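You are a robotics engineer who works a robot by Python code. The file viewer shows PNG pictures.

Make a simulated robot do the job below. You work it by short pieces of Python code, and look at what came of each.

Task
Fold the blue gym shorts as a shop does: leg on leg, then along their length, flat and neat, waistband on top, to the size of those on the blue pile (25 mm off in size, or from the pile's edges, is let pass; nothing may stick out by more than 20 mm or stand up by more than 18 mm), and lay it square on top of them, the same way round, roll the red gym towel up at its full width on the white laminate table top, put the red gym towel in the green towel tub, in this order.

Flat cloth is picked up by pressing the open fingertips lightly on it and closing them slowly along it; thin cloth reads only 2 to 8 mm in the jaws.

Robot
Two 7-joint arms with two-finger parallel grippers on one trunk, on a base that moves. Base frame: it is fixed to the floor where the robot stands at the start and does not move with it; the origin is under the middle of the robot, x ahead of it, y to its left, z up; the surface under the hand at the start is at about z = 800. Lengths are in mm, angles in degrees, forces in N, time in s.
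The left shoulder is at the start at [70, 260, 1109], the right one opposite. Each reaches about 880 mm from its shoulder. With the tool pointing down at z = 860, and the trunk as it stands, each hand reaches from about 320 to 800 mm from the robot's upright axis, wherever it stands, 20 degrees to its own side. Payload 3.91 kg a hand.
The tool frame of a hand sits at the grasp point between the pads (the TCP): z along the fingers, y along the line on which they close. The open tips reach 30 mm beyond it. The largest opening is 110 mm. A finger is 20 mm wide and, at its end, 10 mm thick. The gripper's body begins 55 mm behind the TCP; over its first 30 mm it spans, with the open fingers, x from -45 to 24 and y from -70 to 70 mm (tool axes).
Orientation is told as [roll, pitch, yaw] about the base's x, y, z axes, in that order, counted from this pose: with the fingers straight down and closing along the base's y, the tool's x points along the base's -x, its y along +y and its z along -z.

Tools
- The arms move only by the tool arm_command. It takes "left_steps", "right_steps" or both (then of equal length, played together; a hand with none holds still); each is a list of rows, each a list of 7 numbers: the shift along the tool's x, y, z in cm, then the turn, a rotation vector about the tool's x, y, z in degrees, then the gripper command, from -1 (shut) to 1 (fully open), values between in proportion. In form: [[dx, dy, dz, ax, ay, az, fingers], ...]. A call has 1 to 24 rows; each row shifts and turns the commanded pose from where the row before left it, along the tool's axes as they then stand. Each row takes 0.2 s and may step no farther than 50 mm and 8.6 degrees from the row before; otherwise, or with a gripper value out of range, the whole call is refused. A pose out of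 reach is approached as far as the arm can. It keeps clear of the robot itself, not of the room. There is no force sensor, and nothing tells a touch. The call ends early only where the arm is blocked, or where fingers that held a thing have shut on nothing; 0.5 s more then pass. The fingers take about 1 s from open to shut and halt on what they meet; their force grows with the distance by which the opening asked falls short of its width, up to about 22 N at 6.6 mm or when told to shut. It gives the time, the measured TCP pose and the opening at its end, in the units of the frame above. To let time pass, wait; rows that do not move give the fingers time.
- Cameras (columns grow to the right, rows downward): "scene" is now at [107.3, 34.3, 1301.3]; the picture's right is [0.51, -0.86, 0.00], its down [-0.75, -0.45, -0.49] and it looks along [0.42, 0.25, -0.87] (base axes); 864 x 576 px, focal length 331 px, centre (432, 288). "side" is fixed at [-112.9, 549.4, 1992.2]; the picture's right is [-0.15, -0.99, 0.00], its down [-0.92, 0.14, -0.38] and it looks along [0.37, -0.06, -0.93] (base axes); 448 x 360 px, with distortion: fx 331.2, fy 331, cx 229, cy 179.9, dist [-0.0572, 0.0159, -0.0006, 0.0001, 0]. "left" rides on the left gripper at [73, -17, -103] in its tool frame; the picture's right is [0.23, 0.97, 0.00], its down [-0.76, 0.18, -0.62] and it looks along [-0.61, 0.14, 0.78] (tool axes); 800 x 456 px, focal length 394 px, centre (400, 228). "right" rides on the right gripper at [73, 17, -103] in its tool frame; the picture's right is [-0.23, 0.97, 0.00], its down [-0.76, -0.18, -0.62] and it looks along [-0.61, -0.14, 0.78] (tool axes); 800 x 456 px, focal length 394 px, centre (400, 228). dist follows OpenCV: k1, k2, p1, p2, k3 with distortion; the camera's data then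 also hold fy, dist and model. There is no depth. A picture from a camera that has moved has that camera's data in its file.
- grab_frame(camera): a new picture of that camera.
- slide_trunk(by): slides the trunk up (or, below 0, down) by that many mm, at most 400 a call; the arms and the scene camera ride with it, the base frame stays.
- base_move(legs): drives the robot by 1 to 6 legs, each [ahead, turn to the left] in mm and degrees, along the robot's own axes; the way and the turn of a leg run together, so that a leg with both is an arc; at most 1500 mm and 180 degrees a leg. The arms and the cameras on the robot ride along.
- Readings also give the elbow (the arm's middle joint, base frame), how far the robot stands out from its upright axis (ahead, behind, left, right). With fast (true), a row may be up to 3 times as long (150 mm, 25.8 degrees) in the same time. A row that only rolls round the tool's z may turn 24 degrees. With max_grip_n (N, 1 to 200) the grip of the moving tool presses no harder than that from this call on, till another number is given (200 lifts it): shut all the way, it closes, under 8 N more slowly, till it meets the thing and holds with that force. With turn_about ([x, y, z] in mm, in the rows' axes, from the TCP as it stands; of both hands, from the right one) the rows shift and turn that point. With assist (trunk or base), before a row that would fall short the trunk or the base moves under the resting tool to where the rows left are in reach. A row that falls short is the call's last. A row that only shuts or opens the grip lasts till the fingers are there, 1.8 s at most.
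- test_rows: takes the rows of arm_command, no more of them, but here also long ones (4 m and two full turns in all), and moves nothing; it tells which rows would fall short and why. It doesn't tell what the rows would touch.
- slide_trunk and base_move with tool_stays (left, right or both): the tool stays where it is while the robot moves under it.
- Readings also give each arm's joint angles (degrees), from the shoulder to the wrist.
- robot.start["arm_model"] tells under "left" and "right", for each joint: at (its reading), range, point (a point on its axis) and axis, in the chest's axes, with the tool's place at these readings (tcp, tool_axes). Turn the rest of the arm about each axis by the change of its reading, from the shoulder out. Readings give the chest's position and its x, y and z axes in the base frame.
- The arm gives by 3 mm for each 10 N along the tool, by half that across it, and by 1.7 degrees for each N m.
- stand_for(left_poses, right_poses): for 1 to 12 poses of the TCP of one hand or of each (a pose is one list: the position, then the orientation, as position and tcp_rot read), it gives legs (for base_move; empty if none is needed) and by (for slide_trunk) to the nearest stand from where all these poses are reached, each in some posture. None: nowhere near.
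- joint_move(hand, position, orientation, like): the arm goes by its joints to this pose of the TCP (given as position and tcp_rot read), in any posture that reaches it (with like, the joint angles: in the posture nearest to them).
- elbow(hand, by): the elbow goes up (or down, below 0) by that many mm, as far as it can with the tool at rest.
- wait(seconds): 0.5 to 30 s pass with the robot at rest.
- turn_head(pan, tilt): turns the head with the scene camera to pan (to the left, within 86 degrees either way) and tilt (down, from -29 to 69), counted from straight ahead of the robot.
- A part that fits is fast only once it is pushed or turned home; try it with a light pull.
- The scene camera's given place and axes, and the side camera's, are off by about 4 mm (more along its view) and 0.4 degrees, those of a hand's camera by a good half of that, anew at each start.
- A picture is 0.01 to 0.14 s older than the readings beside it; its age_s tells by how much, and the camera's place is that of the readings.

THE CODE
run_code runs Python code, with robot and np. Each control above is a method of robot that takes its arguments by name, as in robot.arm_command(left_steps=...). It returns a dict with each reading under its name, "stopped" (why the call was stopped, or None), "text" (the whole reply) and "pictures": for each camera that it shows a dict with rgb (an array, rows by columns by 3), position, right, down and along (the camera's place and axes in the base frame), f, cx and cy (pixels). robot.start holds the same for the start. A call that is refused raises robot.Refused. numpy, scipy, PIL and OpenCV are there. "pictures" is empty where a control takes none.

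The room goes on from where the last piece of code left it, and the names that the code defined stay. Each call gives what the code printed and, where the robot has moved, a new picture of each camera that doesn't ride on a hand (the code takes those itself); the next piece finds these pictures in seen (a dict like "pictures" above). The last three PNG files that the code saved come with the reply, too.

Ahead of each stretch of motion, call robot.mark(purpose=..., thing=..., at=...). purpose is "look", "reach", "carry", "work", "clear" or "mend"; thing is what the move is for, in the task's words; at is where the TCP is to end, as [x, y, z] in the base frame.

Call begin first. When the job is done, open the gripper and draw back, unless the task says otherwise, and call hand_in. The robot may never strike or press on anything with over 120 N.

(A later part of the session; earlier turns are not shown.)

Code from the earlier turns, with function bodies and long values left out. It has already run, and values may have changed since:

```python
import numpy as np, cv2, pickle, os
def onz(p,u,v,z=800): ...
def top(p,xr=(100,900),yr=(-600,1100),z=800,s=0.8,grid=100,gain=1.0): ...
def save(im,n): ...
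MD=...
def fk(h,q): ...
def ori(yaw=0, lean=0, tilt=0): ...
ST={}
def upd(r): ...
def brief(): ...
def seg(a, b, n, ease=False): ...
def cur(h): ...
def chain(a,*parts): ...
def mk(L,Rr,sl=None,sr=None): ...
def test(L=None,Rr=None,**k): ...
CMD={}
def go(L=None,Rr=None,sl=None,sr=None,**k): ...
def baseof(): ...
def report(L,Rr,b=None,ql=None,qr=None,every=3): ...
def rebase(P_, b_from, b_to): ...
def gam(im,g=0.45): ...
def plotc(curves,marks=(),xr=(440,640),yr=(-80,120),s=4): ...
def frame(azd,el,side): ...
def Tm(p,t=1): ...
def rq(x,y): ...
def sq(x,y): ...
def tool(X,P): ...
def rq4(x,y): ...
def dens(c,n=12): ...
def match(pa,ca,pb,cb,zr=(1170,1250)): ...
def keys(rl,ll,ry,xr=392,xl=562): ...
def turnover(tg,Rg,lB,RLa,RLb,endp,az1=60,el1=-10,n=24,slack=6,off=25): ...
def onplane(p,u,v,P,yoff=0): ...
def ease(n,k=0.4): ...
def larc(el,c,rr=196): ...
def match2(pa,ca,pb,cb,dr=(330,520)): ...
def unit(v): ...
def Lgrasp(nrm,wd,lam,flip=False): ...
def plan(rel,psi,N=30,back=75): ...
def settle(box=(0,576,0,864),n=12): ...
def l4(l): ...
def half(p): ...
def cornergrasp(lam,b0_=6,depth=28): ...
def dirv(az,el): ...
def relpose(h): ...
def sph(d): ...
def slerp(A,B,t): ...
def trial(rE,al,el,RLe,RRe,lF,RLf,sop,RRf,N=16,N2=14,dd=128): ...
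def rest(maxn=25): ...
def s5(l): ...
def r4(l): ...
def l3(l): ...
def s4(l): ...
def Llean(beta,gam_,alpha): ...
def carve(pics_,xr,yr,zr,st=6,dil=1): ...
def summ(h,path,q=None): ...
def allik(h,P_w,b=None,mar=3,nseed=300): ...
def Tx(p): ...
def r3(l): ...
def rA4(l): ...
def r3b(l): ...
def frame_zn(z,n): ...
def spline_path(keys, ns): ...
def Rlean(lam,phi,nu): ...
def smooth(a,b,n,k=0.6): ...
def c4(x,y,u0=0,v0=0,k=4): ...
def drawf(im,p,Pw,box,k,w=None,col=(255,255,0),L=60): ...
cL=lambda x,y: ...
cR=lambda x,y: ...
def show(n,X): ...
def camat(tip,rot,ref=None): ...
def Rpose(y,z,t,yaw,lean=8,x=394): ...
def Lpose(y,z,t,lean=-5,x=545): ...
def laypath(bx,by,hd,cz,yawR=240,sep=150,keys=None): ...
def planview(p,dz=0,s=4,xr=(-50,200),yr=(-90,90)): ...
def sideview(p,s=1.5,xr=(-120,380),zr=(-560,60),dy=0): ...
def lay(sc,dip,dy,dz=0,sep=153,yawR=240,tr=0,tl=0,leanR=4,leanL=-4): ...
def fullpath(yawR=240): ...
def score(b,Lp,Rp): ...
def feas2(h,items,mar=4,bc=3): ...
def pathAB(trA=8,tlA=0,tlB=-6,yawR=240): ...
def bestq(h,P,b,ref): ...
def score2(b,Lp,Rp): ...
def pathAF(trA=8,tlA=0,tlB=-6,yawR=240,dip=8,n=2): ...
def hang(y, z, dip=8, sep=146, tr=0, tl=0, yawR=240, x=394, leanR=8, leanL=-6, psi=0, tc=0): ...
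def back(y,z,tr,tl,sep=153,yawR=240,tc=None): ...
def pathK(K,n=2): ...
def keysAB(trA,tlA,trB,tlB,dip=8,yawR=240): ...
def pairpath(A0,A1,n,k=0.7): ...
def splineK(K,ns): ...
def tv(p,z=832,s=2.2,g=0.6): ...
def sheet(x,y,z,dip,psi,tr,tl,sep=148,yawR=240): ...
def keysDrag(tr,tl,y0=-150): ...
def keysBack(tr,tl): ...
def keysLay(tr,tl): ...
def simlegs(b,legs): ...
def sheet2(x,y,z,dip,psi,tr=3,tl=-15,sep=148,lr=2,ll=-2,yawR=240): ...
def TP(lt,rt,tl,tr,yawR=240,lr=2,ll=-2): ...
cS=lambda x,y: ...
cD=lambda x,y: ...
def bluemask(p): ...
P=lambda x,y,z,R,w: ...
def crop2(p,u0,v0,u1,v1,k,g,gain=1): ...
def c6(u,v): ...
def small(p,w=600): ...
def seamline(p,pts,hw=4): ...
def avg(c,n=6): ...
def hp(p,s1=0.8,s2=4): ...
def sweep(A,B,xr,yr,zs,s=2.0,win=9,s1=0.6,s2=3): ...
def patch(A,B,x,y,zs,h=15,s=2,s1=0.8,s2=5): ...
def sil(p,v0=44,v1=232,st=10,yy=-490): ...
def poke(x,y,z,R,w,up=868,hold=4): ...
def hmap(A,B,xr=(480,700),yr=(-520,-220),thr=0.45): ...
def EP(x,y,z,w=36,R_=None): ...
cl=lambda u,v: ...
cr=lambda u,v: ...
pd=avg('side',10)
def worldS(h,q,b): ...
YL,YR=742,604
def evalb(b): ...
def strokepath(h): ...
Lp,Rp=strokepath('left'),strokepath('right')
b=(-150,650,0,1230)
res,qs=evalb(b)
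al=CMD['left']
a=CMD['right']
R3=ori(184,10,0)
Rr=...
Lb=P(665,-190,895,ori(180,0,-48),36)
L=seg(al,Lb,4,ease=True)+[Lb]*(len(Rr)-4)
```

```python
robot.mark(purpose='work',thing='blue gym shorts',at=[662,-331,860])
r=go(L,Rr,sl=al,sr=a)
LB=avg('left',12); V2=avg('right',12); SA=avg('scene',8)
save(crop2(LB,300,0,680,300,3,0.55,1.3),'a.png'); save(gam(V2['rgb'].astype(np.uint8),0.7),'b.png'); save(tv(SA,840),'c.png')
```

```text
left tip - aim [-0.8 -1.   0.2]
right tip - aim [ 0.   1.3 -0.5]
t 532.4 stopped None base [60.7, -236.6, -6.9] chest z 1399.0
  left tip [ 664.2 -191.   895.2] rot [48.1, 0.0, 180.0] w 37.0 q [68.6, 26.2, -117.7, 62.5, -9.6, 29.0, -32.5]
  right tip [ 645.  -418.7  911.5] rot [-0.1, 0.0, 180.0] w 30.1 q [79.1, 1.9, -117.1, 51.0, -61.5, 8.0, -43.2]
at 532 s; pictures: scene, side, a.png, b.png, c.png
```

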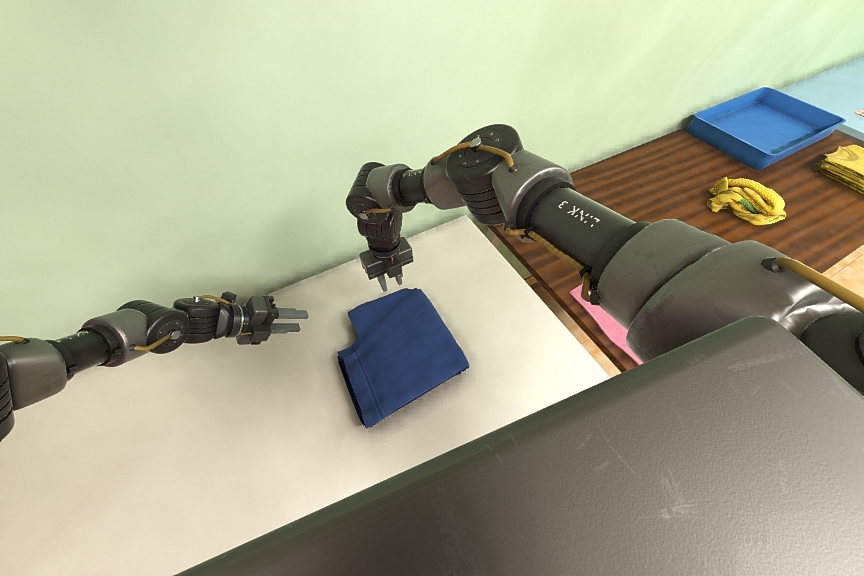

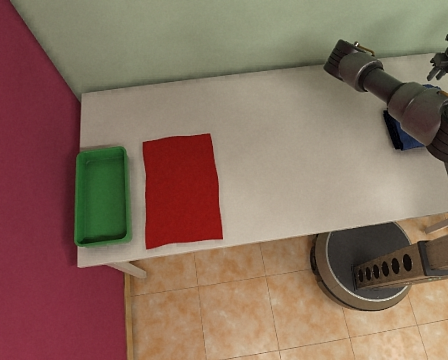

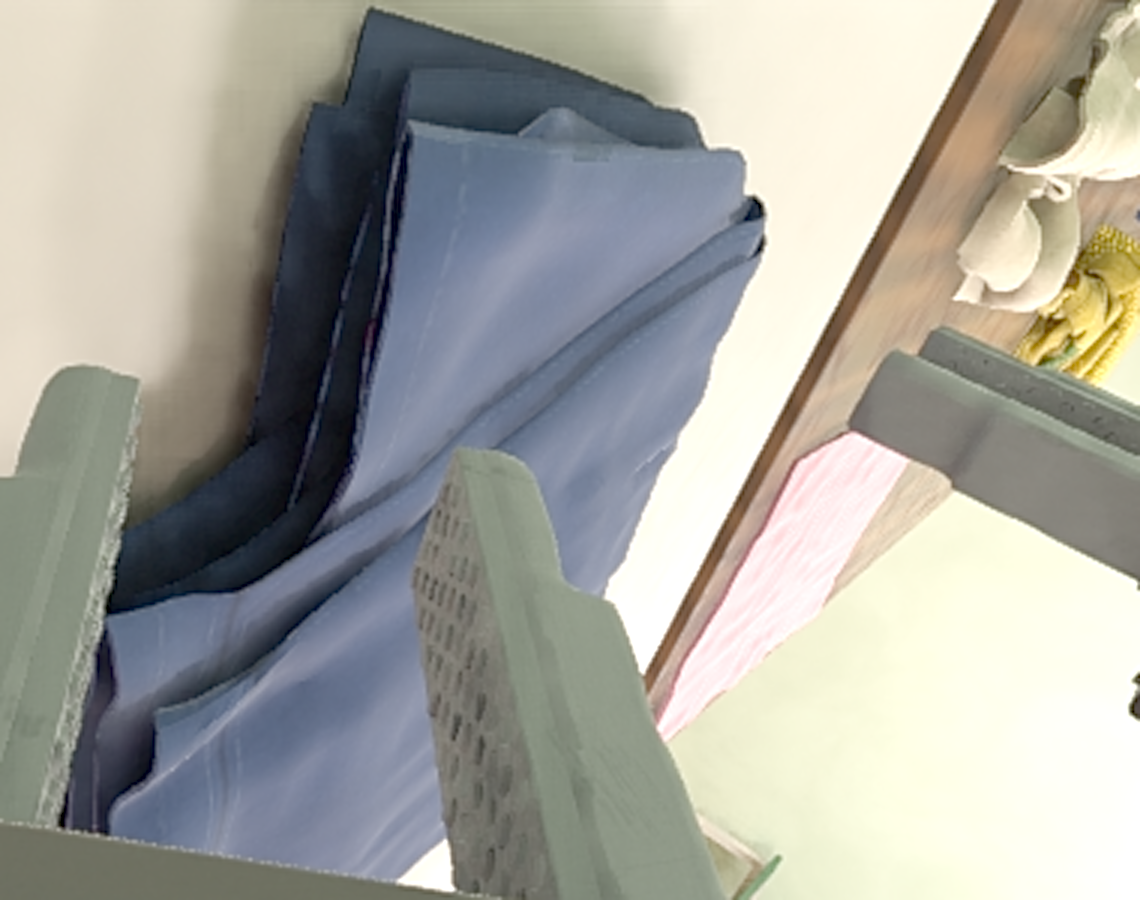

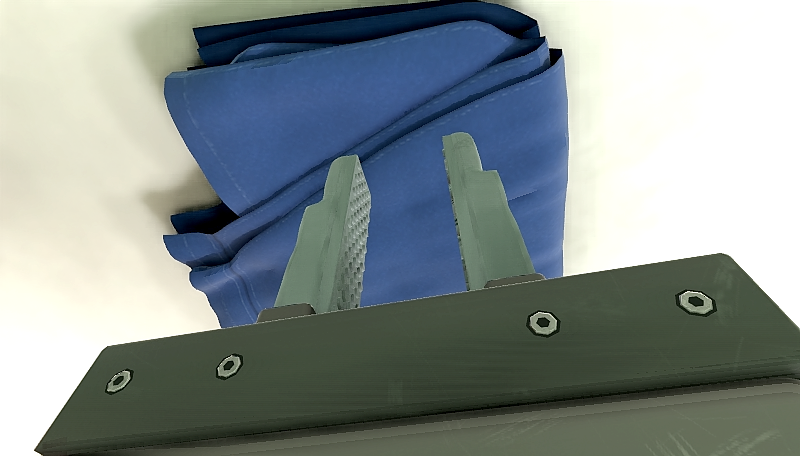

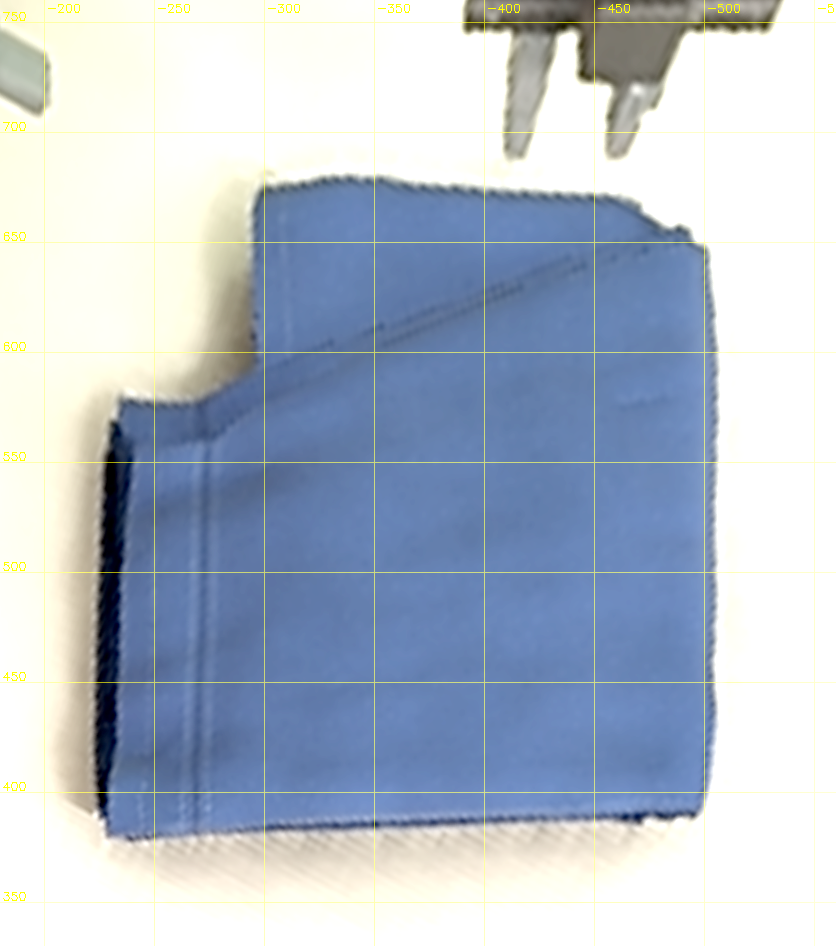

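```python
al=CMD['left']; a=CMD['right']; b=baseof()
bT=(-150,640,0,1230)
def trav(h,w=40):
    yaw=270 if h=='left' else 90; y=YL if h=='left' else YR
    p=rebase(P(165,y,900,ori(yaw,0,0),w),bT,b); return (p[0]+[0,0,b[3]-bT[3]],p[1],w)
TL,TR=trav('left'),trav('right'); print(TL[0],TR[0])
L1=P(640,-175,935,ori(190,0,-42),37); R1_=P(600,-385,935,ori(176,0,0),30)
L=seg(al,L1,3); Rr=seg(a,R1_,3)
L2=seg(L1,TL,14,ease=False); R2_=seg(R1_,TR,14,ease=False)
report(L+L2,Rr+R2_,b,every=2); test(L+L2,Rr+R2_)
```

```text
[ 385.67252027 -173.18185536 1069.        ] [ 369.09363651 -310.18236854 1069.        ]
0 [70, 30, -114, 69, -16, 24, -32] 0 [80, 4, -115, 59, -63, 4, -37] 0 pair 169 body 100 57
2 [71, 34, -108, 79, -26, 16, -27] 0 [83, 4, -116, 71, -63, 1, -24] 0 pair 149 body 108 59
4 [71, 38, -102, 94, -34, 0, -13] 0 [86, 6, -116, 83, -63, -1, -2] 0 pair 126 body 115 63
6 [71, 39, -99, 106, -42, -13, 5] 0 [89, 6, -117, 93, -63, -2, 20] 0 pair 105 body 117 64
8 [75, 37, -99, 116, -52, -22, 29] 0 [92, 5, -118, 102, -62, -3, 42] 0 pair 87 body 113 63
10 [82, 31, -105, 125, -60, -25, 57] 0 [96, 4, -118, 110, -62, -4, 64] 0 pair 71 body 105 60
12 [93, 21, -115, 131, -61, -23, 85] 0 [99, 2, -118, 118, -61, -5, 86] 0 pair 59 body 89 55
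14 [101, 11, -120, 136, -60, -17, 109] 0 [102, -1, -117, 124, -61, -5, 108] 0 pair 49 body 71 48
16 [107, 3, -121, 139, -57, -10, 128] 0 [105, -5, -115, 130, -61, -5, 131] 0 pair 38 body 54 40
left_steps 17 max mm 21.8 max deg 5.9
right_steps 17 max mm 20.5 max deg 6.6
every row is in reach
at 532 s; pictures: scene, side
```

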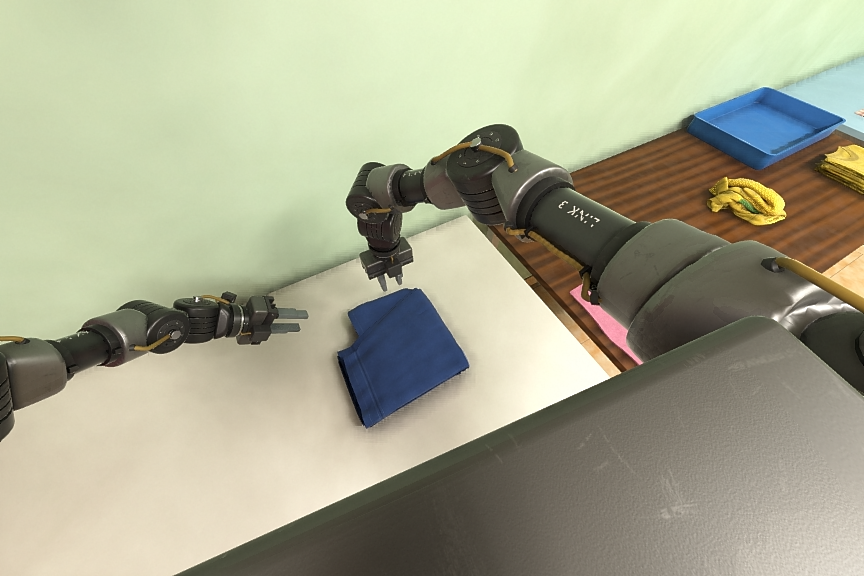

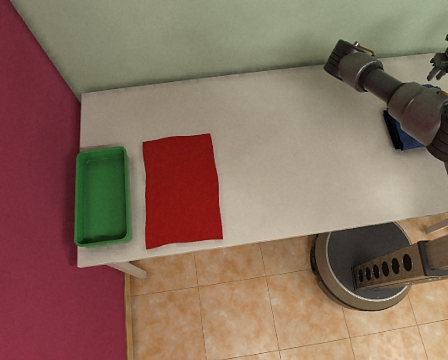

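```python
robot.mark(purpose='clear',thing='blue gym shorts',at=[369,-310,1099])
r=go(L,Rr,sl=al,sr=a)
V1=avg('right',12); LC=avg('left',12)
im1=hmap(V1,V2,xr=(460,700),thr=0.5)
im2=hmap(LB,LC,xr=(460,700),thr=0.55)
save(np.vstack([im1,im2]),'a.png')
zs=np.arange(780,825,0.5)
for x,y in [(620,-215),(600,-190),(570,-570),(520,-580)]: print(x,y,patch(V1,V2,x,y,zs,h=22,s2=8))
```

```text
left tip - aim [-0.5 -1.1  0.5]
right tip - aim [-0.   0.3 -0.3]
t 533.4 stopped None base [60.7, -236.6, -6.9] chest z 1399.0
  left tip [ 639.5 -176.1  935.5] rot [41.4, -6.5, -172.5] w 37.0 q [75.4, 32.4, -116.5, 79.4, -19.2, 17.4, -21.5]
  right tip [ 600.  -384.7  934.7] rot [-0.2, -0.1, 176.2] w 30.1 q [80.6, 5.3, -111.0, 68.8, -66.2, -0.9, -28.1]
      -225 -237 -249 -261 -273 -285 -297 -309 -321 -333 -345 -357 -369 -381 -393 -405 -417 -429 -441 -453 -465 -477 -489 -501 -513
 695     .    .    .    .    .    .    .    .    .    .    .    .    .    .    .    .    .    .    .    .    .    .    .    .    .
 685     .    .    .    .    .    .    .    .    .    .    .    .    .    .    .    .    .    .    .    .    .    .    .    .    .
 675     .    .    .    .    .    .    .    .    .    .    .    .    .    .    .    .    .    .    .    .    .    .    .    .    .
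 665     .    .    .    .    .    .    .   48    .    .    .    .    .    .    .    .    .    .    .    .    .    .    .    .    .
 655     .    .    .    .    .    .   40    .    .    .    .    .    .    .    .    .    .    .    .    .    .    .    .    .    .
 645     .    .    .    .    .    .   40   46    .    .    .    .    .    .    .    .    .    .    .    .    .    .    .    .    .
 635     .    .    .    .    .    .   40   46    .    .    .    .    .    .   38   35    .    .    .    .    .    .    .    .    .
 625     .    .    .    .    .    .   40   44    .    .    .   38   36   38   36   36   39   42    .    .    .    .    .    .    .
 615     .    .    .    .    .    .   40   44   42   39   36   34   34    .   40   40    .    .    .    .    .    .    .    .    .
 605     .    .    .    .    .    .   38   42   37   36   37   37    .    .    .    .    .    .    .    .    .    .    .   50    .
 595     .    .    .    .    .    .   35   38   38   40   44    .    .    .    .    .    .    .    .    .    .    .    .   48    .
 585     .    .   36   40    .   38   38   39   41   44    .    .    .    .    .    .   48    .    .    .    .    .    .   46    .
 575     .   37   36   36   38   34   38   42   42    .    .    .    .    .    .    .    .    .    .    .    .   45   45   44    .
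 565     .   35   36   33   38   38   44   46   48    .    .    .    .    .    .    .    .    .    .    .    .   45   45   50    .
 555     .    .   48   42   45   34   43   44    .    .    .    .    .    .    .    .    .    .    .    .    .    .   44   50    .
 545     .   37   45   42   42   41   40   44    .    .    .    .    .    .    .    .    .    .    .    .    .    .    .   50    .
 535     .   36   40   40   44   46   35    .    .    .    .    .    .    .    .    .    .    .    .    .    .    .   48   48    .
 525     .   35   44   46   48   46    .    .    .    .    .    .    .    .    .    .    .    .    .    .    .    .   46   43    .
 515     .   38   45   47   48    .    .    .    .    .    .    .   51   50   43    .    .    .    .    .    .    .   46   48    .
 505     .   40   47   47    .    .    .    .    .    .    .    .    .    .   48    .    .    .    .    .    .    .   44   41    .
 495     .   40    .    .    .    .    .    .    .    .    .    .    .    .    .    .    .    .    .    .    .    .   36   34    .
 485    26    .    .    .    .    .    .    .    .    .    .    .    .    .    .    .    .    .    .    .    .    .    .    .    .
 475     .    .    .    .    .    .    .    .    .    .    .    .    .    .    .    .    .    .    .    .    .    .    .    .    .
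 465     .    .    .    .    .    .    .    .    .    .    .    .    .    .    .    .    .    .    .    .    .    .    .    .    .
      -225 -237 -249 -261 -273 -285 -297 -309 -321 -333 -345 -357 -369 -381 -393 -405 -417 -429 -441 -453 -465 -477 -489 -501 -513
 695     .    .    .    .    .    .    .    .    .    .    .    .    .    .    .    .    .    .    .    .    .    .    .    .    .
 685     .    .    .    .    .    .    .    .    .    .    .    .    .    .    .    .    .    .    .    .    .    .    .    .    .
 675     .    .    .    .   48   38   32   26   33   30   38   36   36   33   31   36    .    .    .    .    .    .    .    .    .
 665     .    .    .    .   49   40   34   38   40   41   38   38   36   32   64   62   26    .   36   32   29    .    .    .    .
 655     .    .    .    .   50   40   32   38   38   38   35   30   36   47   43   38   35   36   34   32   29   26    .    .    .
 645     .    .    .    .   51   42   33   38   38   36   34   33   34   34   38   34   33   34   35   35   38   41   36    .    .
 635     .    .    .   62   52   42   38   64   36   34   34   32   34   32   33   34   26   38   38   42   42   42    .    .    .
 625     .    .    .    .   54   44   38   37   36   34   33   32   28   34   34   37   41   41   42   44   44   43   38    .    .
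 615     .    .    .    .    .   44   35   26   36   34   32   33   36   38   42   41   40   45   46   44   46   42   38    .    .
 605     .    .    .    .   64    .   36   34   35   38   37   35   42   42   41   44   46   44   46   44   48   44   38   33    .
 595     .    .    .    .   64   43   39   35   40   38    .    .   28   44   48   42   46   45   45   44   48   44   40   35    .
 585     .    .   38   62   40   36   34   34   32   31   30    .    .   58   46   45   44   44   46   44   45   44   40   36   30
 575     .    .    .   32   50   34   32   26   26    .    .    .    .    .   52   48   44   40   46   45   44   43   34   32   30
 565     .    .    .   32   44   28   37   43   44   40   31    .    .    .    .    .   49   50   34   48   45   42   26    .    .
 555     .    .   42   40   40   38   32   42   44   36   30    .    .    .    .    .    .   50   50   51   46   42   38    .    .
 545     .    .   52   40   40   38   39   26   45   43    .    .    .    .    .    .    .    .   50   48   43   40   38   33    .
 535     .    .   44   39   38   38   41   46   45   38   36    .    .    .    .    .    .    .    .    .    .    .    .   30   28
 525     .    .    .   38   42   44   46   48   49   47   50   40    .    .    .    .    .    .    .    .    .    .    .    .    .
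 515     .    .    .   34   42   43   46   48   49   51   48   44   34    .    .    .    .    .    .    .    .    .    .   32   29
 505     .    .    .    .   26   43   45   47   49   49   48   42   38   28    .    .    .    .    .    .    .    .    .    .    .
 495     .    .    .    .    .   40   44   48   42   48   48   48   46   26    .    .    .    .    .    .    .    .    .    .    .
 485     .    .    .    .    .   36   44   46   49   50   49   48   47    .    .    .    .    .    .    .    .    .    .    .    .
 475     .    .    .    .    .    .    .    .   52   50   48   48   48   46    .    .    .    .    .    .    .    .    .    .    .
 465     .    .    .    .    .    .    .    .   48   46   48   49   48   48    .    .    .    .    .    .    .    .    .    .    .
620 -215 (np.float64(801.5), np.float32(0.97))
600 -190 (np.float64(805.0), np.float32(0.98))
570 -570 (np.float64(798.0), np.float32(0.75))
520 -580 (np.float64(797.0), np.float32(0.94))
at 533 s; pictures: scene, side, a.png
```

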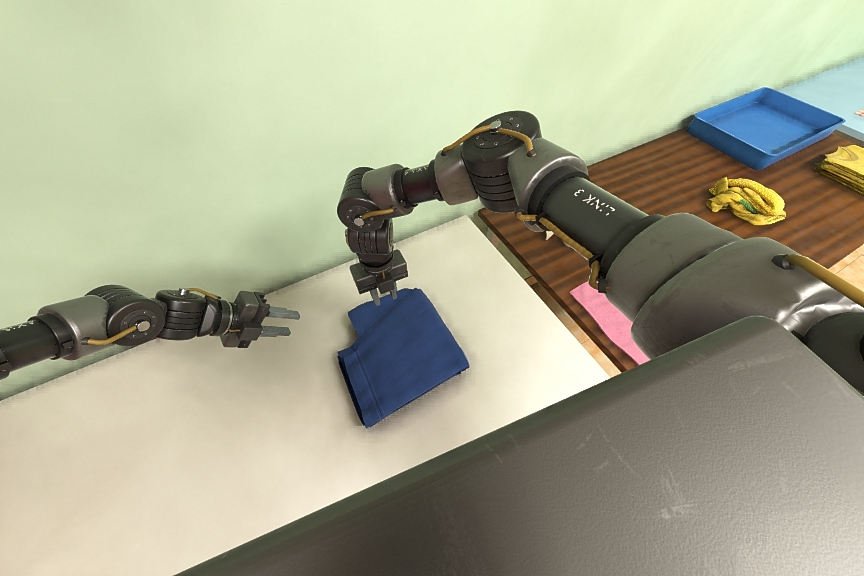

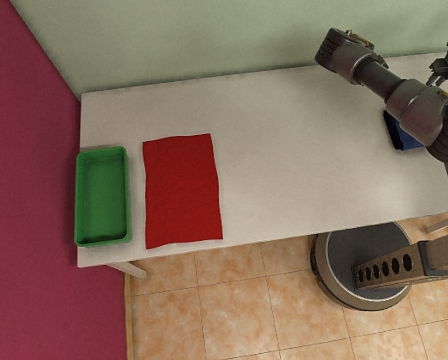

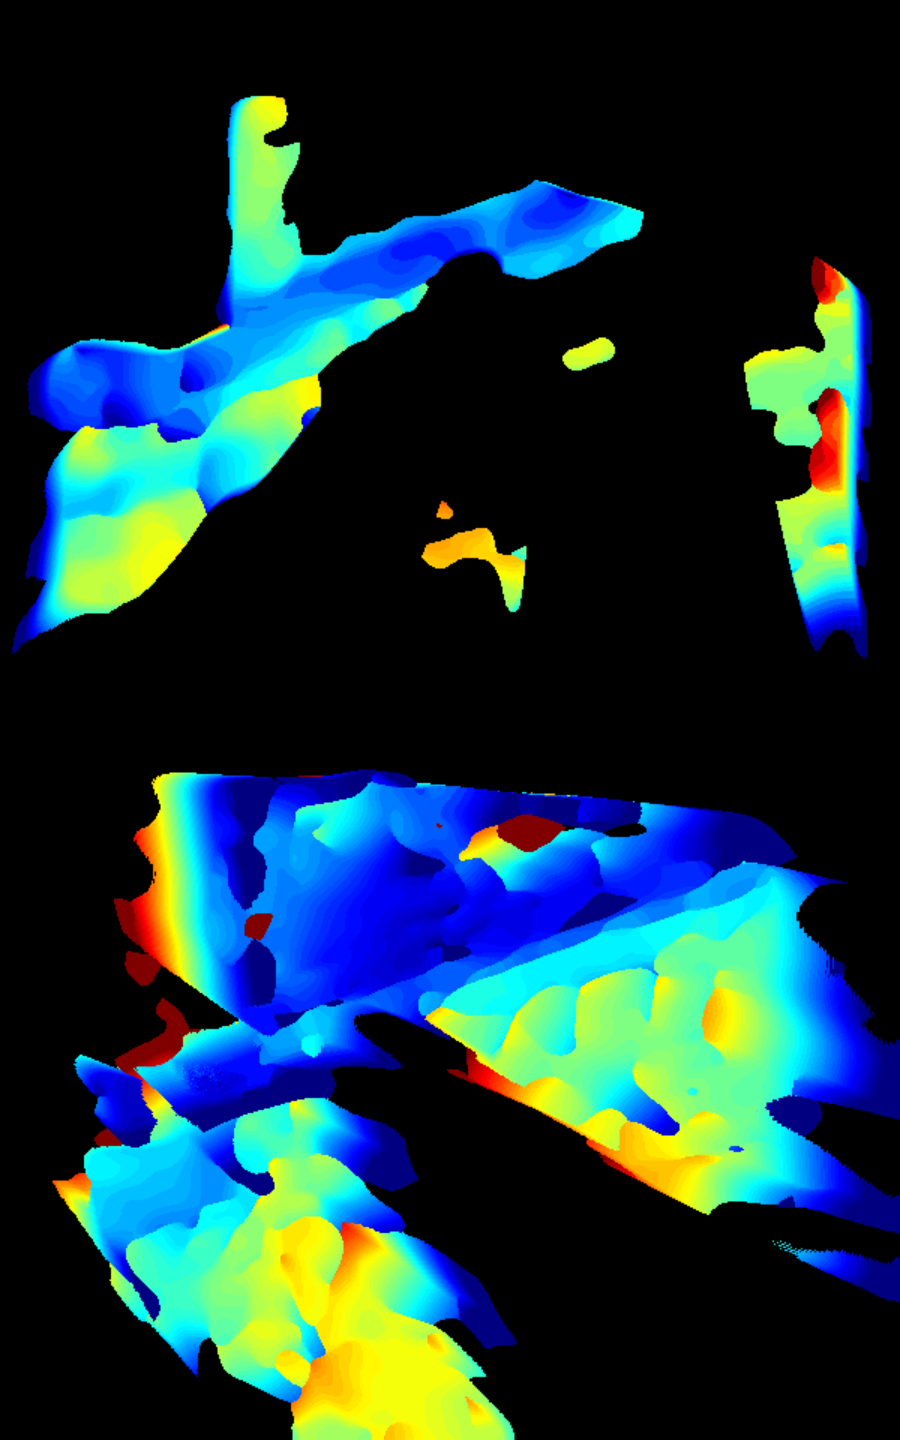

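```python
r=go(L2,R2_,sl=CMD['left'],sr=CMD['right'])
print(ST['stands out'],ST['left_elbow'],ST['right_elbow'])
b=baseof()
from scipy.optimize import least_squares
def fin(v):
    x,y,h=b[:3]
    for a_,t_ in [(v[0],-83),(v[1],0),(v[0],83+6.9)]:
        for i in range(40):
            h+=t_/80;x+=a_/40*np.cos(np.radians(h));y+=a_/40*np.sin(np.radians(h));h+=t_/80
    return [x-bT[0],y-bT[1]]
v=least_squares(fin,[-150,-600]).x; legs=[[float(v[0]),-83.],[float(v[1]),0.],[float(v[0]),89.9]]; print(legs,simlegs(b,legs))
```

```text
left tip - aim [-0.2  0.1  0.2]
right tip - aim [ 0.8 -0.2  0.4]
t 536.8 stopped None base [60.7, -236.6, -6.9] chest z 1399.6
  left tip [ 385.5 -173.1 1069.2] rot [0.1, 0.1, -96.9] w 39.8 q [101.2, 5.8, -113.2, 137.9, -66.9, -8.4, 128.2]
  right tip [ 369.9 -310.4 1069.4] rot [0.0, 0.0, 83.3] w 39.0 q [100.3, -2.3, -109.9, 129.9, -67.8, -4.7, 129.2]
[520.0, 280.0, 350.0, 320.0] [531.0, -18.0, 1461.0] [470.0, -501.0, 1457.0]
[[-168.3495961500775, -83.0], [-654.3122166834152, 0.0], [-168.3495961500775, 89.9]] (-150, 640, 0.0, 66)
at 537 s; pictures: scene, side
```

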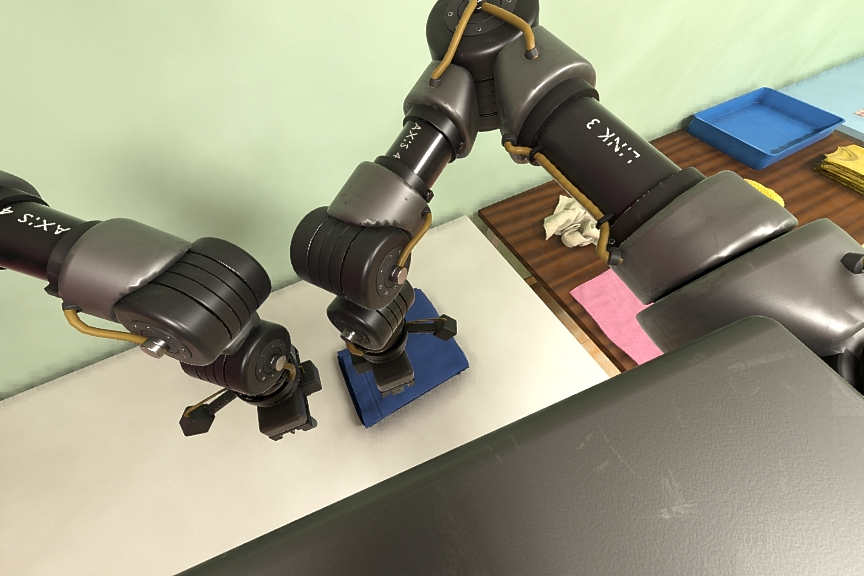

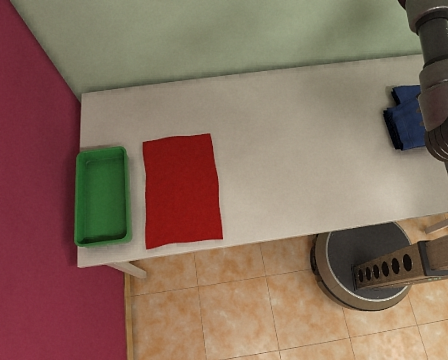

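```python
robot.mark(purpose='reach',thing='red gym towel',at=[165,742,930])
r=upd(robot.base_move(legs=legs)); brief(); print(r['text'][:300])
r=upd(robot.turn_head(pan=0,tilt=60))
ps=rest(); save(ps['rgb'],'s.png')
```

```text
t 547.5 stopped None base [-161.4, 629.3, 0.2] chest z 1399.6
  left tip [ 157.1  729.5 1068.8] rot [0.1, 0.0, -90.0] w 39.8 q [101.0, 5.9, -113.2, 138.0, -67.0, -8.5, 128.1]
  right tip [ 158.6  591.9 1069.5] rot [0.2, 0.0, 90.3] w 39.0 q [100.2, -2.2, -109.8, 129.7, -67.8, -4.4, 128.9]
time_s: 547.5
left_position: [157.0, 729.5, 1098.8]
left_tcp_rot: [0.1, 0.0, -90.0]
left_grip_width: 39.8
left_joint angles: [101.0, 5.9, -113.2, 138.0, -67.0, -8.5, 128.1]
left_elbow: [284.0, 901.0, 1460.0]
right_position: [158.7, 591.9, 1099.5]
right_tcp_rot: [0.2, 0.0, 90.3]
right_grip_width: 39.
rest 0 0
at 549 s; pictures: scene, side, s.png
```

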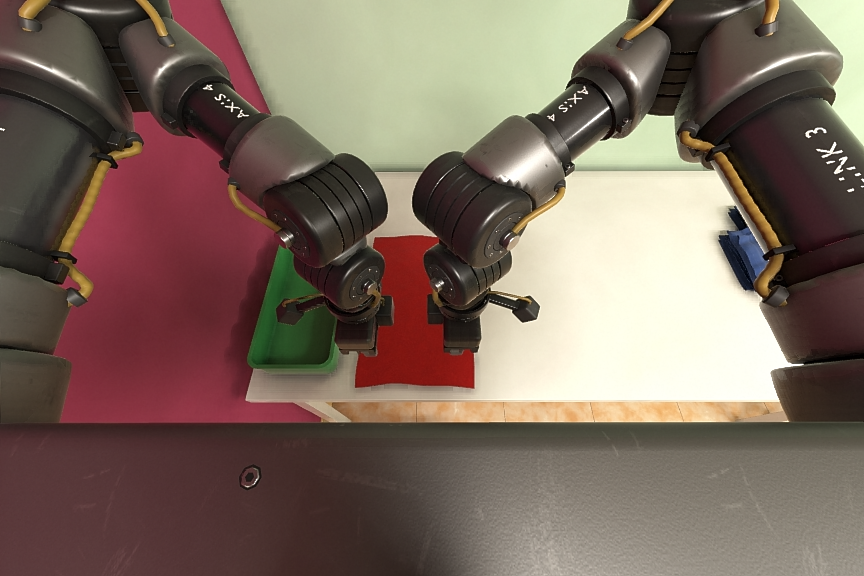

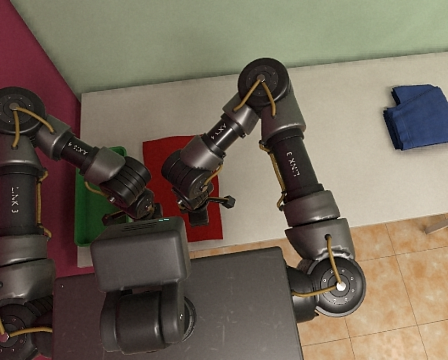

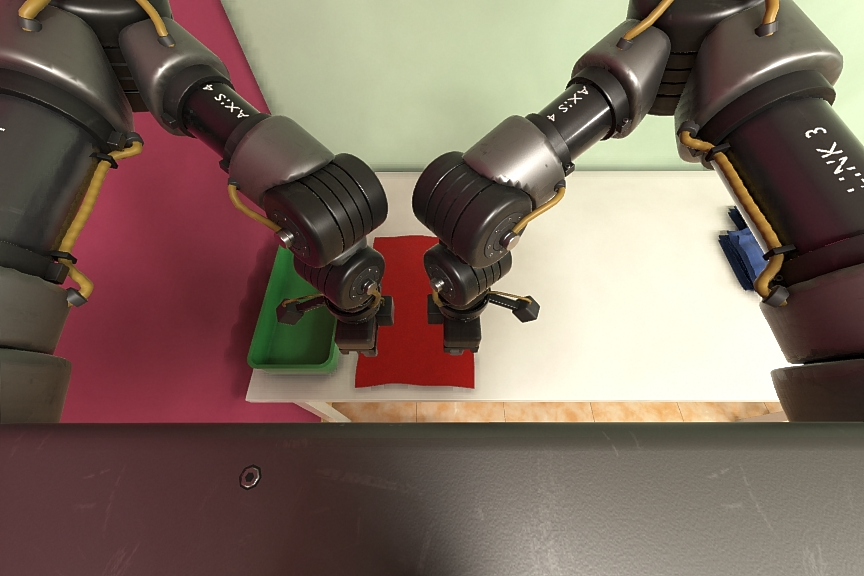

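```python
SH=avg('scene',6); LH=avg('left',4); RH=avg('right',4)
r=upd(robot.slide_trunk(by=-170)); brief()
rest(); SA=avg('scene',6); LA=avg('left',6); RA=avg('right',6)
u8=lambda p:p['rgb'].astype(np.uint8)
save(np.vstack([u8(LH),u8(RH)]),'a.png'); save(np.vstack([u8(LA),u8(RA)]),'b.png')
save(np.hstack([top(q,xr=(80,640),yr=(480,1100),z=802,s=1.2,grid=50) for q in (SH,SA)]),'c.png')
```

```text
t 551.5 stopped None base [-161.3, 629.3, 0.2] chest z 1229.5
  left tip [157.5 729.2 899.7] rot [0.1, 0.0, -90.0] w 39.8 q [101.2, 5.9, -113.1, 138.1, -67.0, -8.3, 128.2]
  right tip [159.  591.6 900. ] rot [0.2, 0.0, 90.3] w 39.0 q [100.2, -2.2, -109.7, 129.7, -67.9, -4.3, 128.8]
rest 0 0
at 551 s; pictures: scene, side, a.png, b.png, c.png
```

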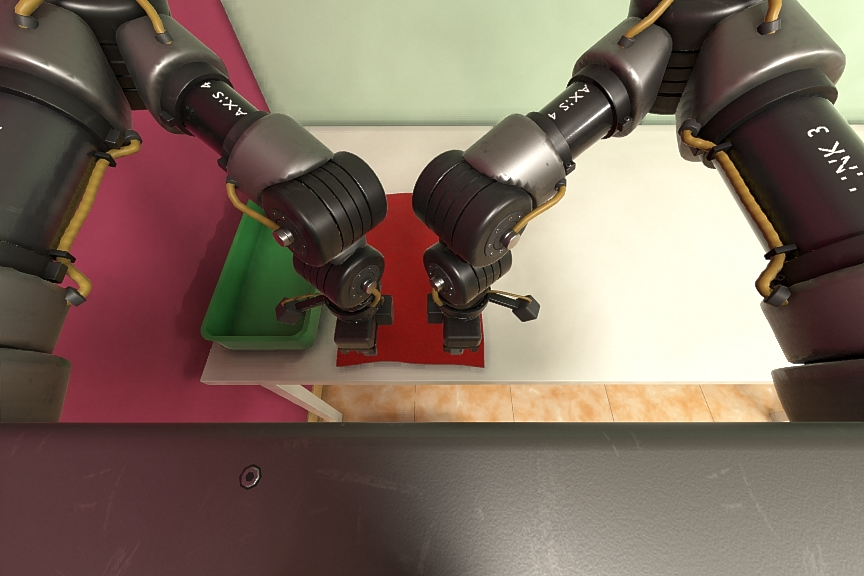

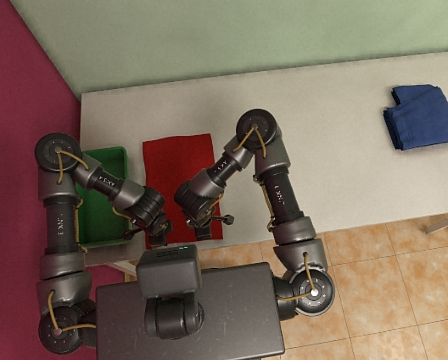

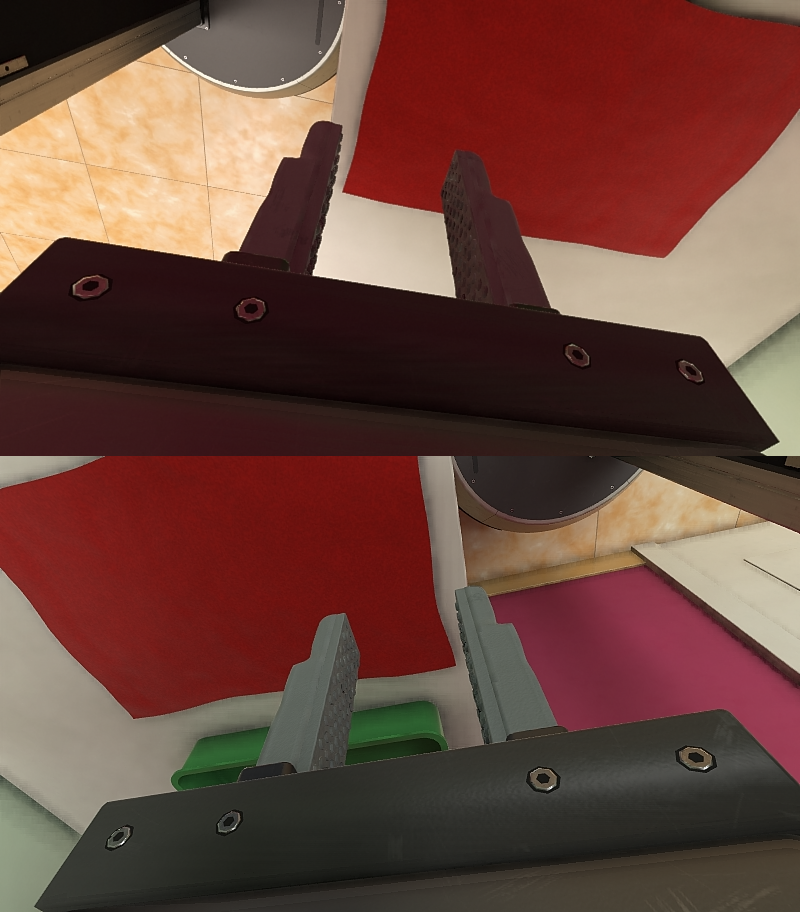

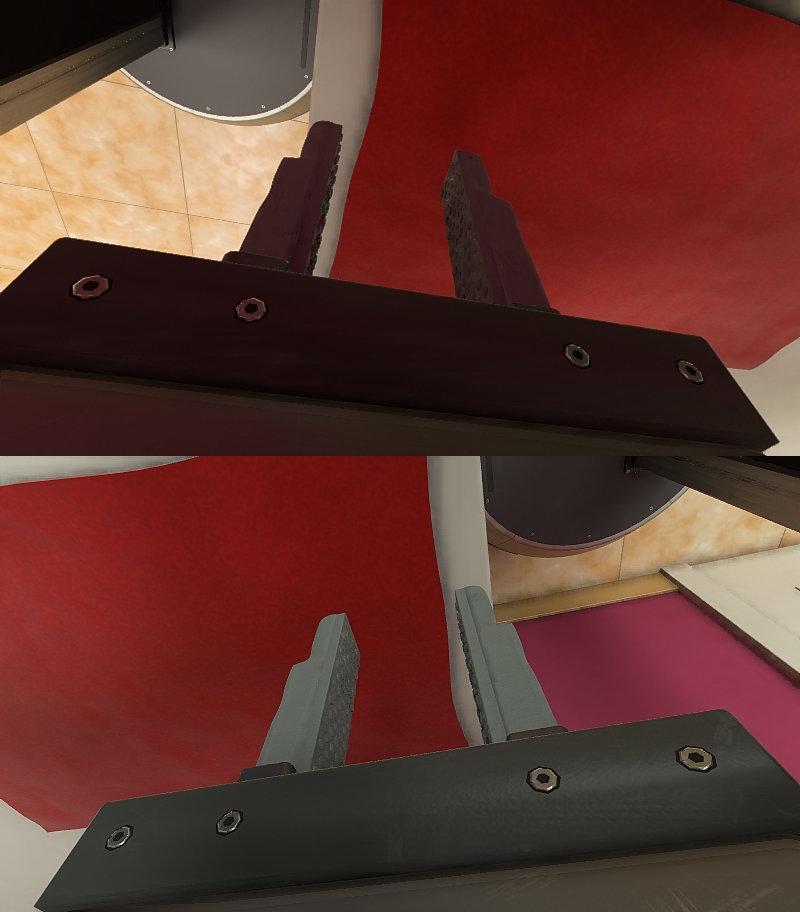

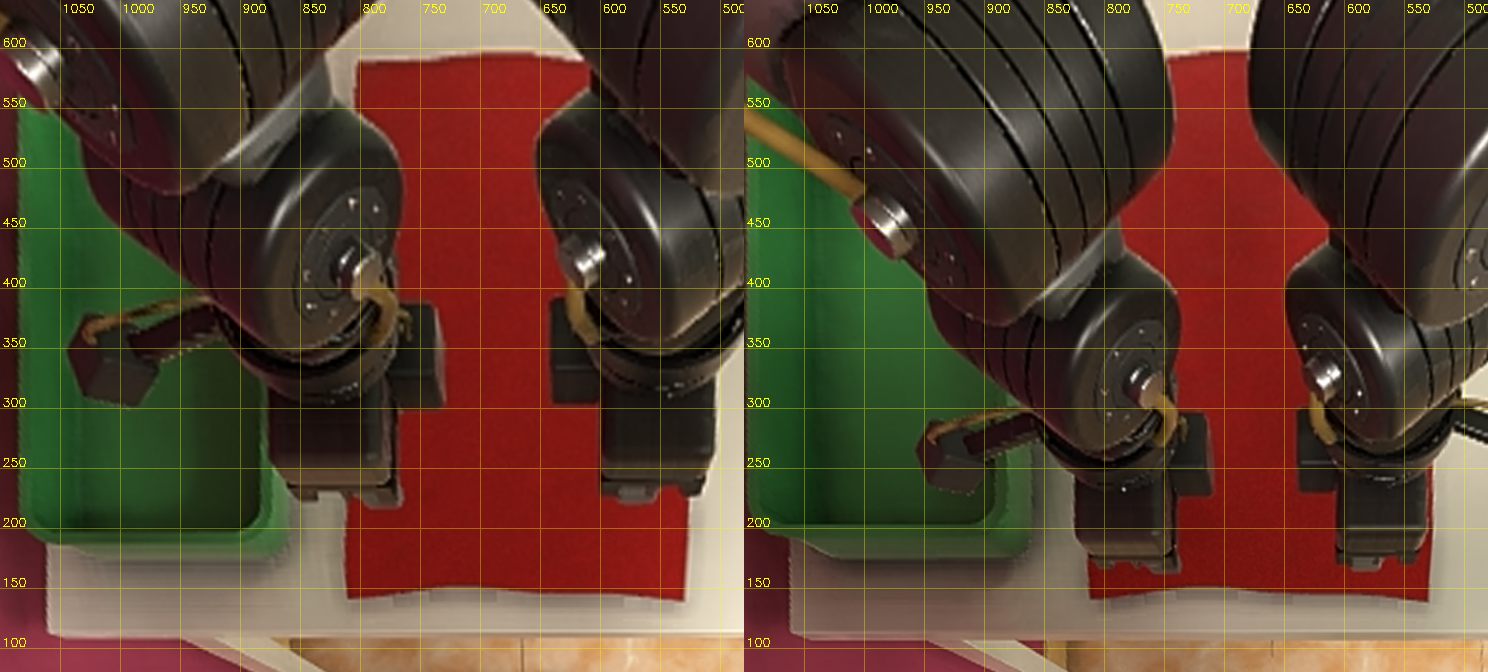

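```python
def redmask(p):
    im=p['rgb'].astype(np.float32); return (im[...,0]>2.3*im[...,1]+8)&(im[...,0]>2.3*im[...,2]+8)
def topm(p,xr,yr,z,s=2):
    q=dict(p); q['rgb']=np.dstack([redmask(p).astype(np.uint8)*255]*3); return top(q,xr,yr,z,s,0)[...,0]>127
for nm,q in (('SA',SA),('LA',LA),('RA',RA),('LH',LH),('RH',RH)):
    m=topm(q,(100,220),(500,840),802)
    out=[]
    for y in range(540,811,30):
        c=int((840-y)*2); rr=np.where(m[:,c])[0]
        out.append('%5.1f'%(220-(rr.max()+1)/2) if len(rr) else '    .')
    print(nm,' '.join(out))
print('y ',' '.join('%5d'%y for y in range(540,811,30)))
# tub rim
save(np.hstack([crop2(SA,185,180,345,360,5,0.6),cv2.resize(crop2(SH,235,230,355,390,5,0.6),(675,900))]),'a.png')
save(crop2(RH,160,230,470,350,4,0.6),'b.png')
```

```text
SA 140.0 144.0 146.0 146.0 148.0 150.0 151.5 149.5 144.0 142.0
LA     . 138.0 139.5 139.0 140.5 143.5 145.0 142.5 196.5     .
RA 201.5 138.5 140.5 140.5 142.0 145.0 147.5 145.0     .     .
LH 134.0 137.0 139.5 140.0 141.0 143.5 145.0 180.0     .     .
RH     . 181.0 141.5 141.5 143.0 146.0 148.0 145.5 141.0 138.5
y    540   570   600   630   660   690   720   750   780   810
at 551 s; pictures: a.png, b.png
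```

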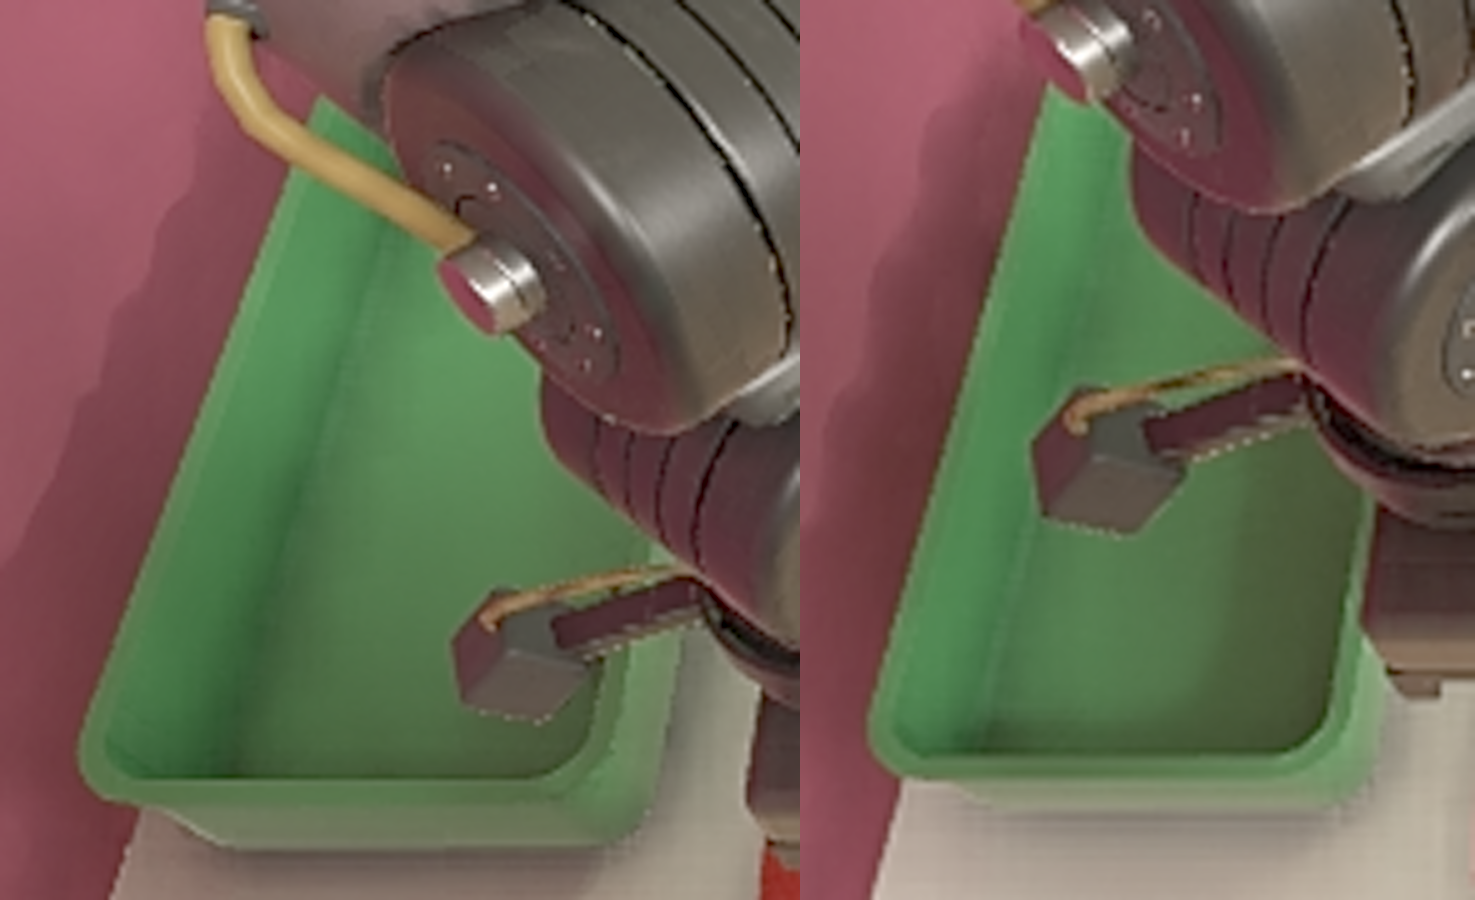

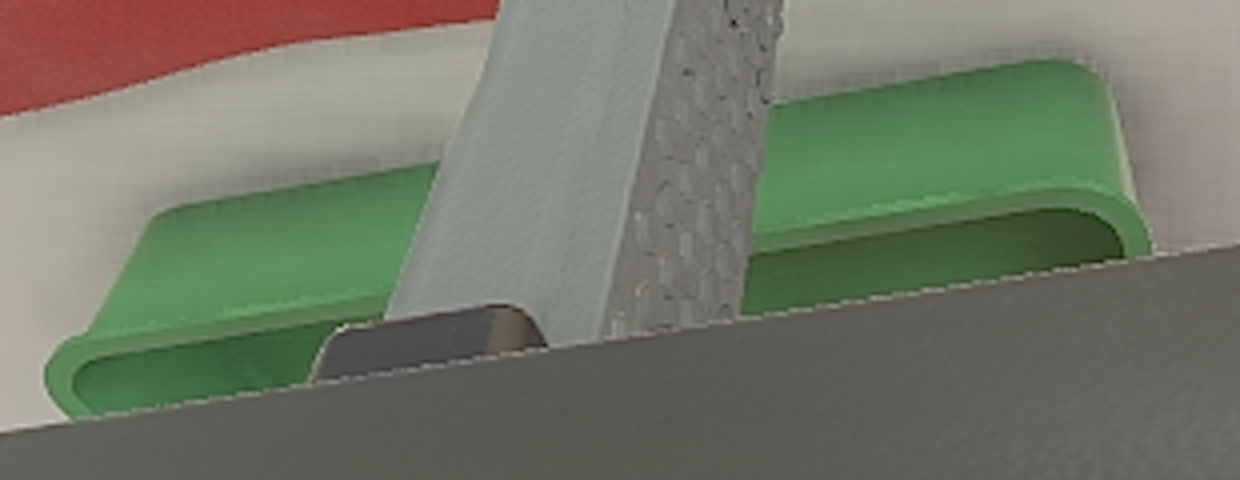

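```python
cR=lambda u,v:(RH,160+u/4,230+v/4); cS=lambda u,v:(SA,185+u/5,180+v/5)
print('foot R',[onz(*cR(u,v),800).round(0) for u,v in[(170,208),(430,163),(800,100),(1050,59)]])
print('foot S',[onz(*cS(u,v),800).round(0) for u,v in[(250,848),(580,847),(668,760),(682,650)]])
for z in (870,880,890,900,910):
    print(z,'R inner rim',[onz(*cR(u,v),z)[:2].round(0) for u,v in[(130,355),(380,312),(800,245),(1030,208),(72,388),(1124,255)]],'S inner',[onz(*cS(u,v),z)[:2].round(0) for u,v in[(300,779),(598,680),(105,735),(300,190)]],'side',[onz(pd,60+u/6,110+v/6,z)[:2].round(0) for u,v in[(392,450),(250,245),(105,500),(250,795)]])
```

```text
foot R [array([516., 863., 800.]), array([414., 863., 800.]), array([277., 864., 800.]), array([190., 865., 800.])]
foot S [array([ 176., 1016.,  800.]), array([176., 887., 800.]), array([213., 858., 800.]), array([262., 861., 800.])]
870 R inner rim [array([500., 863.]), array([411., 861.]), array([271., 861.]), array([199., 861.]), array([528., 874.]), array([175., 888.])] S inner [array([177., 962.]), array([215., 864.]), array([ 194., 1038.]), array([ 452., 1040.])] side [array([375., 860.]), array([529., 946.]), array([ 368., 1035.]), array([174., 948.])]
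880 R inner rim [array([489., 852.]), array([403., 851.]), array([267., 851.]), array([197., 851.]), array([517., 863.]), array([174., 877.])] S inner [array([173., 956.]), array([211., 860.]), array([ 189., 1030.]), array([ 443., 1033.])] side [array([370., 857.]), array([524., 943.]), array([ 363., 1031.]), array([171., 945.])]
890 R inner rim [array([479., 842.]), array([395., 840.]), array([263., 841.]), array([196., 841.]), array([505., 852.]), array([173., 866.])] S inner [array([169., 950.]), array([206., 855.]), array([ 185., 1023.]), array([ 434., 1025.])] side [array([366., 854.]), array([518., 939.]), array([ 359., 1027.]), array([168., 941.])]
900 R inner rim [array([468., 831.]), array([387., 830.]), array([260., 830.]), array([194., 830.]), array([494., 842.]), array([172., 855.])] S inner [array([165., 944.]), array([201., 851.]), array([ 181., 1015.]), array([ 425., 1018.])] side [array([362., 852.]), array([512., 936.]), array([ 355., 1022.]), array([166., 938.])]
910 R inner rim [array([457., 821.]), array([379., 820.]), array([256., 820.]), array([192., 820.]), array([482., 831.]), array([171., 844.])] S inner [array([161., 938.]), array([197., 847.]), array([ 176., 1008.]), array([ 416., 1010.])] side [array([357., 849.]), array([506., 932.]), array([ 350., 1018.]), array([163., 934.])]
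at 551 s; pictures: none, as the robot has not moved
```

```python
YL,YR=741,599; DX=4.5
def BP(x,z,lean,w,dx=None,yl=None,yr=None):
    dx=DX if dx is None else dx
    return (P(x+dx,yl or YL,z,ori(270,lean,0),w),P(x,yr or YR,z,ori(90,lean,0),w))
def bchain(start,*parts):
    return chain(start[0],*[(p[0],n) for p,n in parts]),chain(start[1],*[(p[1],n) for p,n in parts])
def bgo(*parts,check=True):
    s=(CMD['left'],CMD['right']); L,Rr=bchain(s,*parts)
    if check:
        t=robot.test_rows(**mk(L,Rr,*s))['text']
        if 'every row is in reach' not in t: print(t[:900]); raise SystemError('not in reach')
    return go(L,Rr,sl=s[0],sr=s[1])
def look(g=0.6,n=3):
    global LA,RA,SA
    LA=avg('left',n); RA=avg('right',n); SA=avg('scene',n)
    save(np.hstack([crop2(LA,200,0,620,310,1.8,g,1.2),crop2(RA,180,0,600,310,1.8,g,1.2)]),'a.png')
CMD['left']=cur('left'); CMD['right']=cur('right')
robot.mark(purpose='reach',thing='red gym towel',at=[153,741,831])
r=bgo((BP(150,835,1.5,30),2),(BP(149,810,1.5,30),2),(BP(149,801.5,1.5,30),2))
look()
```

```text
left tip - aim [ 0.3 -0.1  1.1]
right tip - aim [0.2 0.2 1.3]
t 552.9 stopped None base [-161.3, 629.3, 0.2] chest z 1229.8
  left tip [153.8 740.9 802.6] rot [1.7, 0.1, -90.0] w 30.2 q [86.5, 6.2, -121.7, 130.4, -67.7, -24.3, 120.8]
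  right tip [149.2 599.2 802.8] rot [-1.6, 0.0, 89.8] w 30.1 q [86.8, -6.2, -119.0, 121.4, -67.4, -18.5, 125.2]
at 553 s; pictures: scene, side, a.png
```

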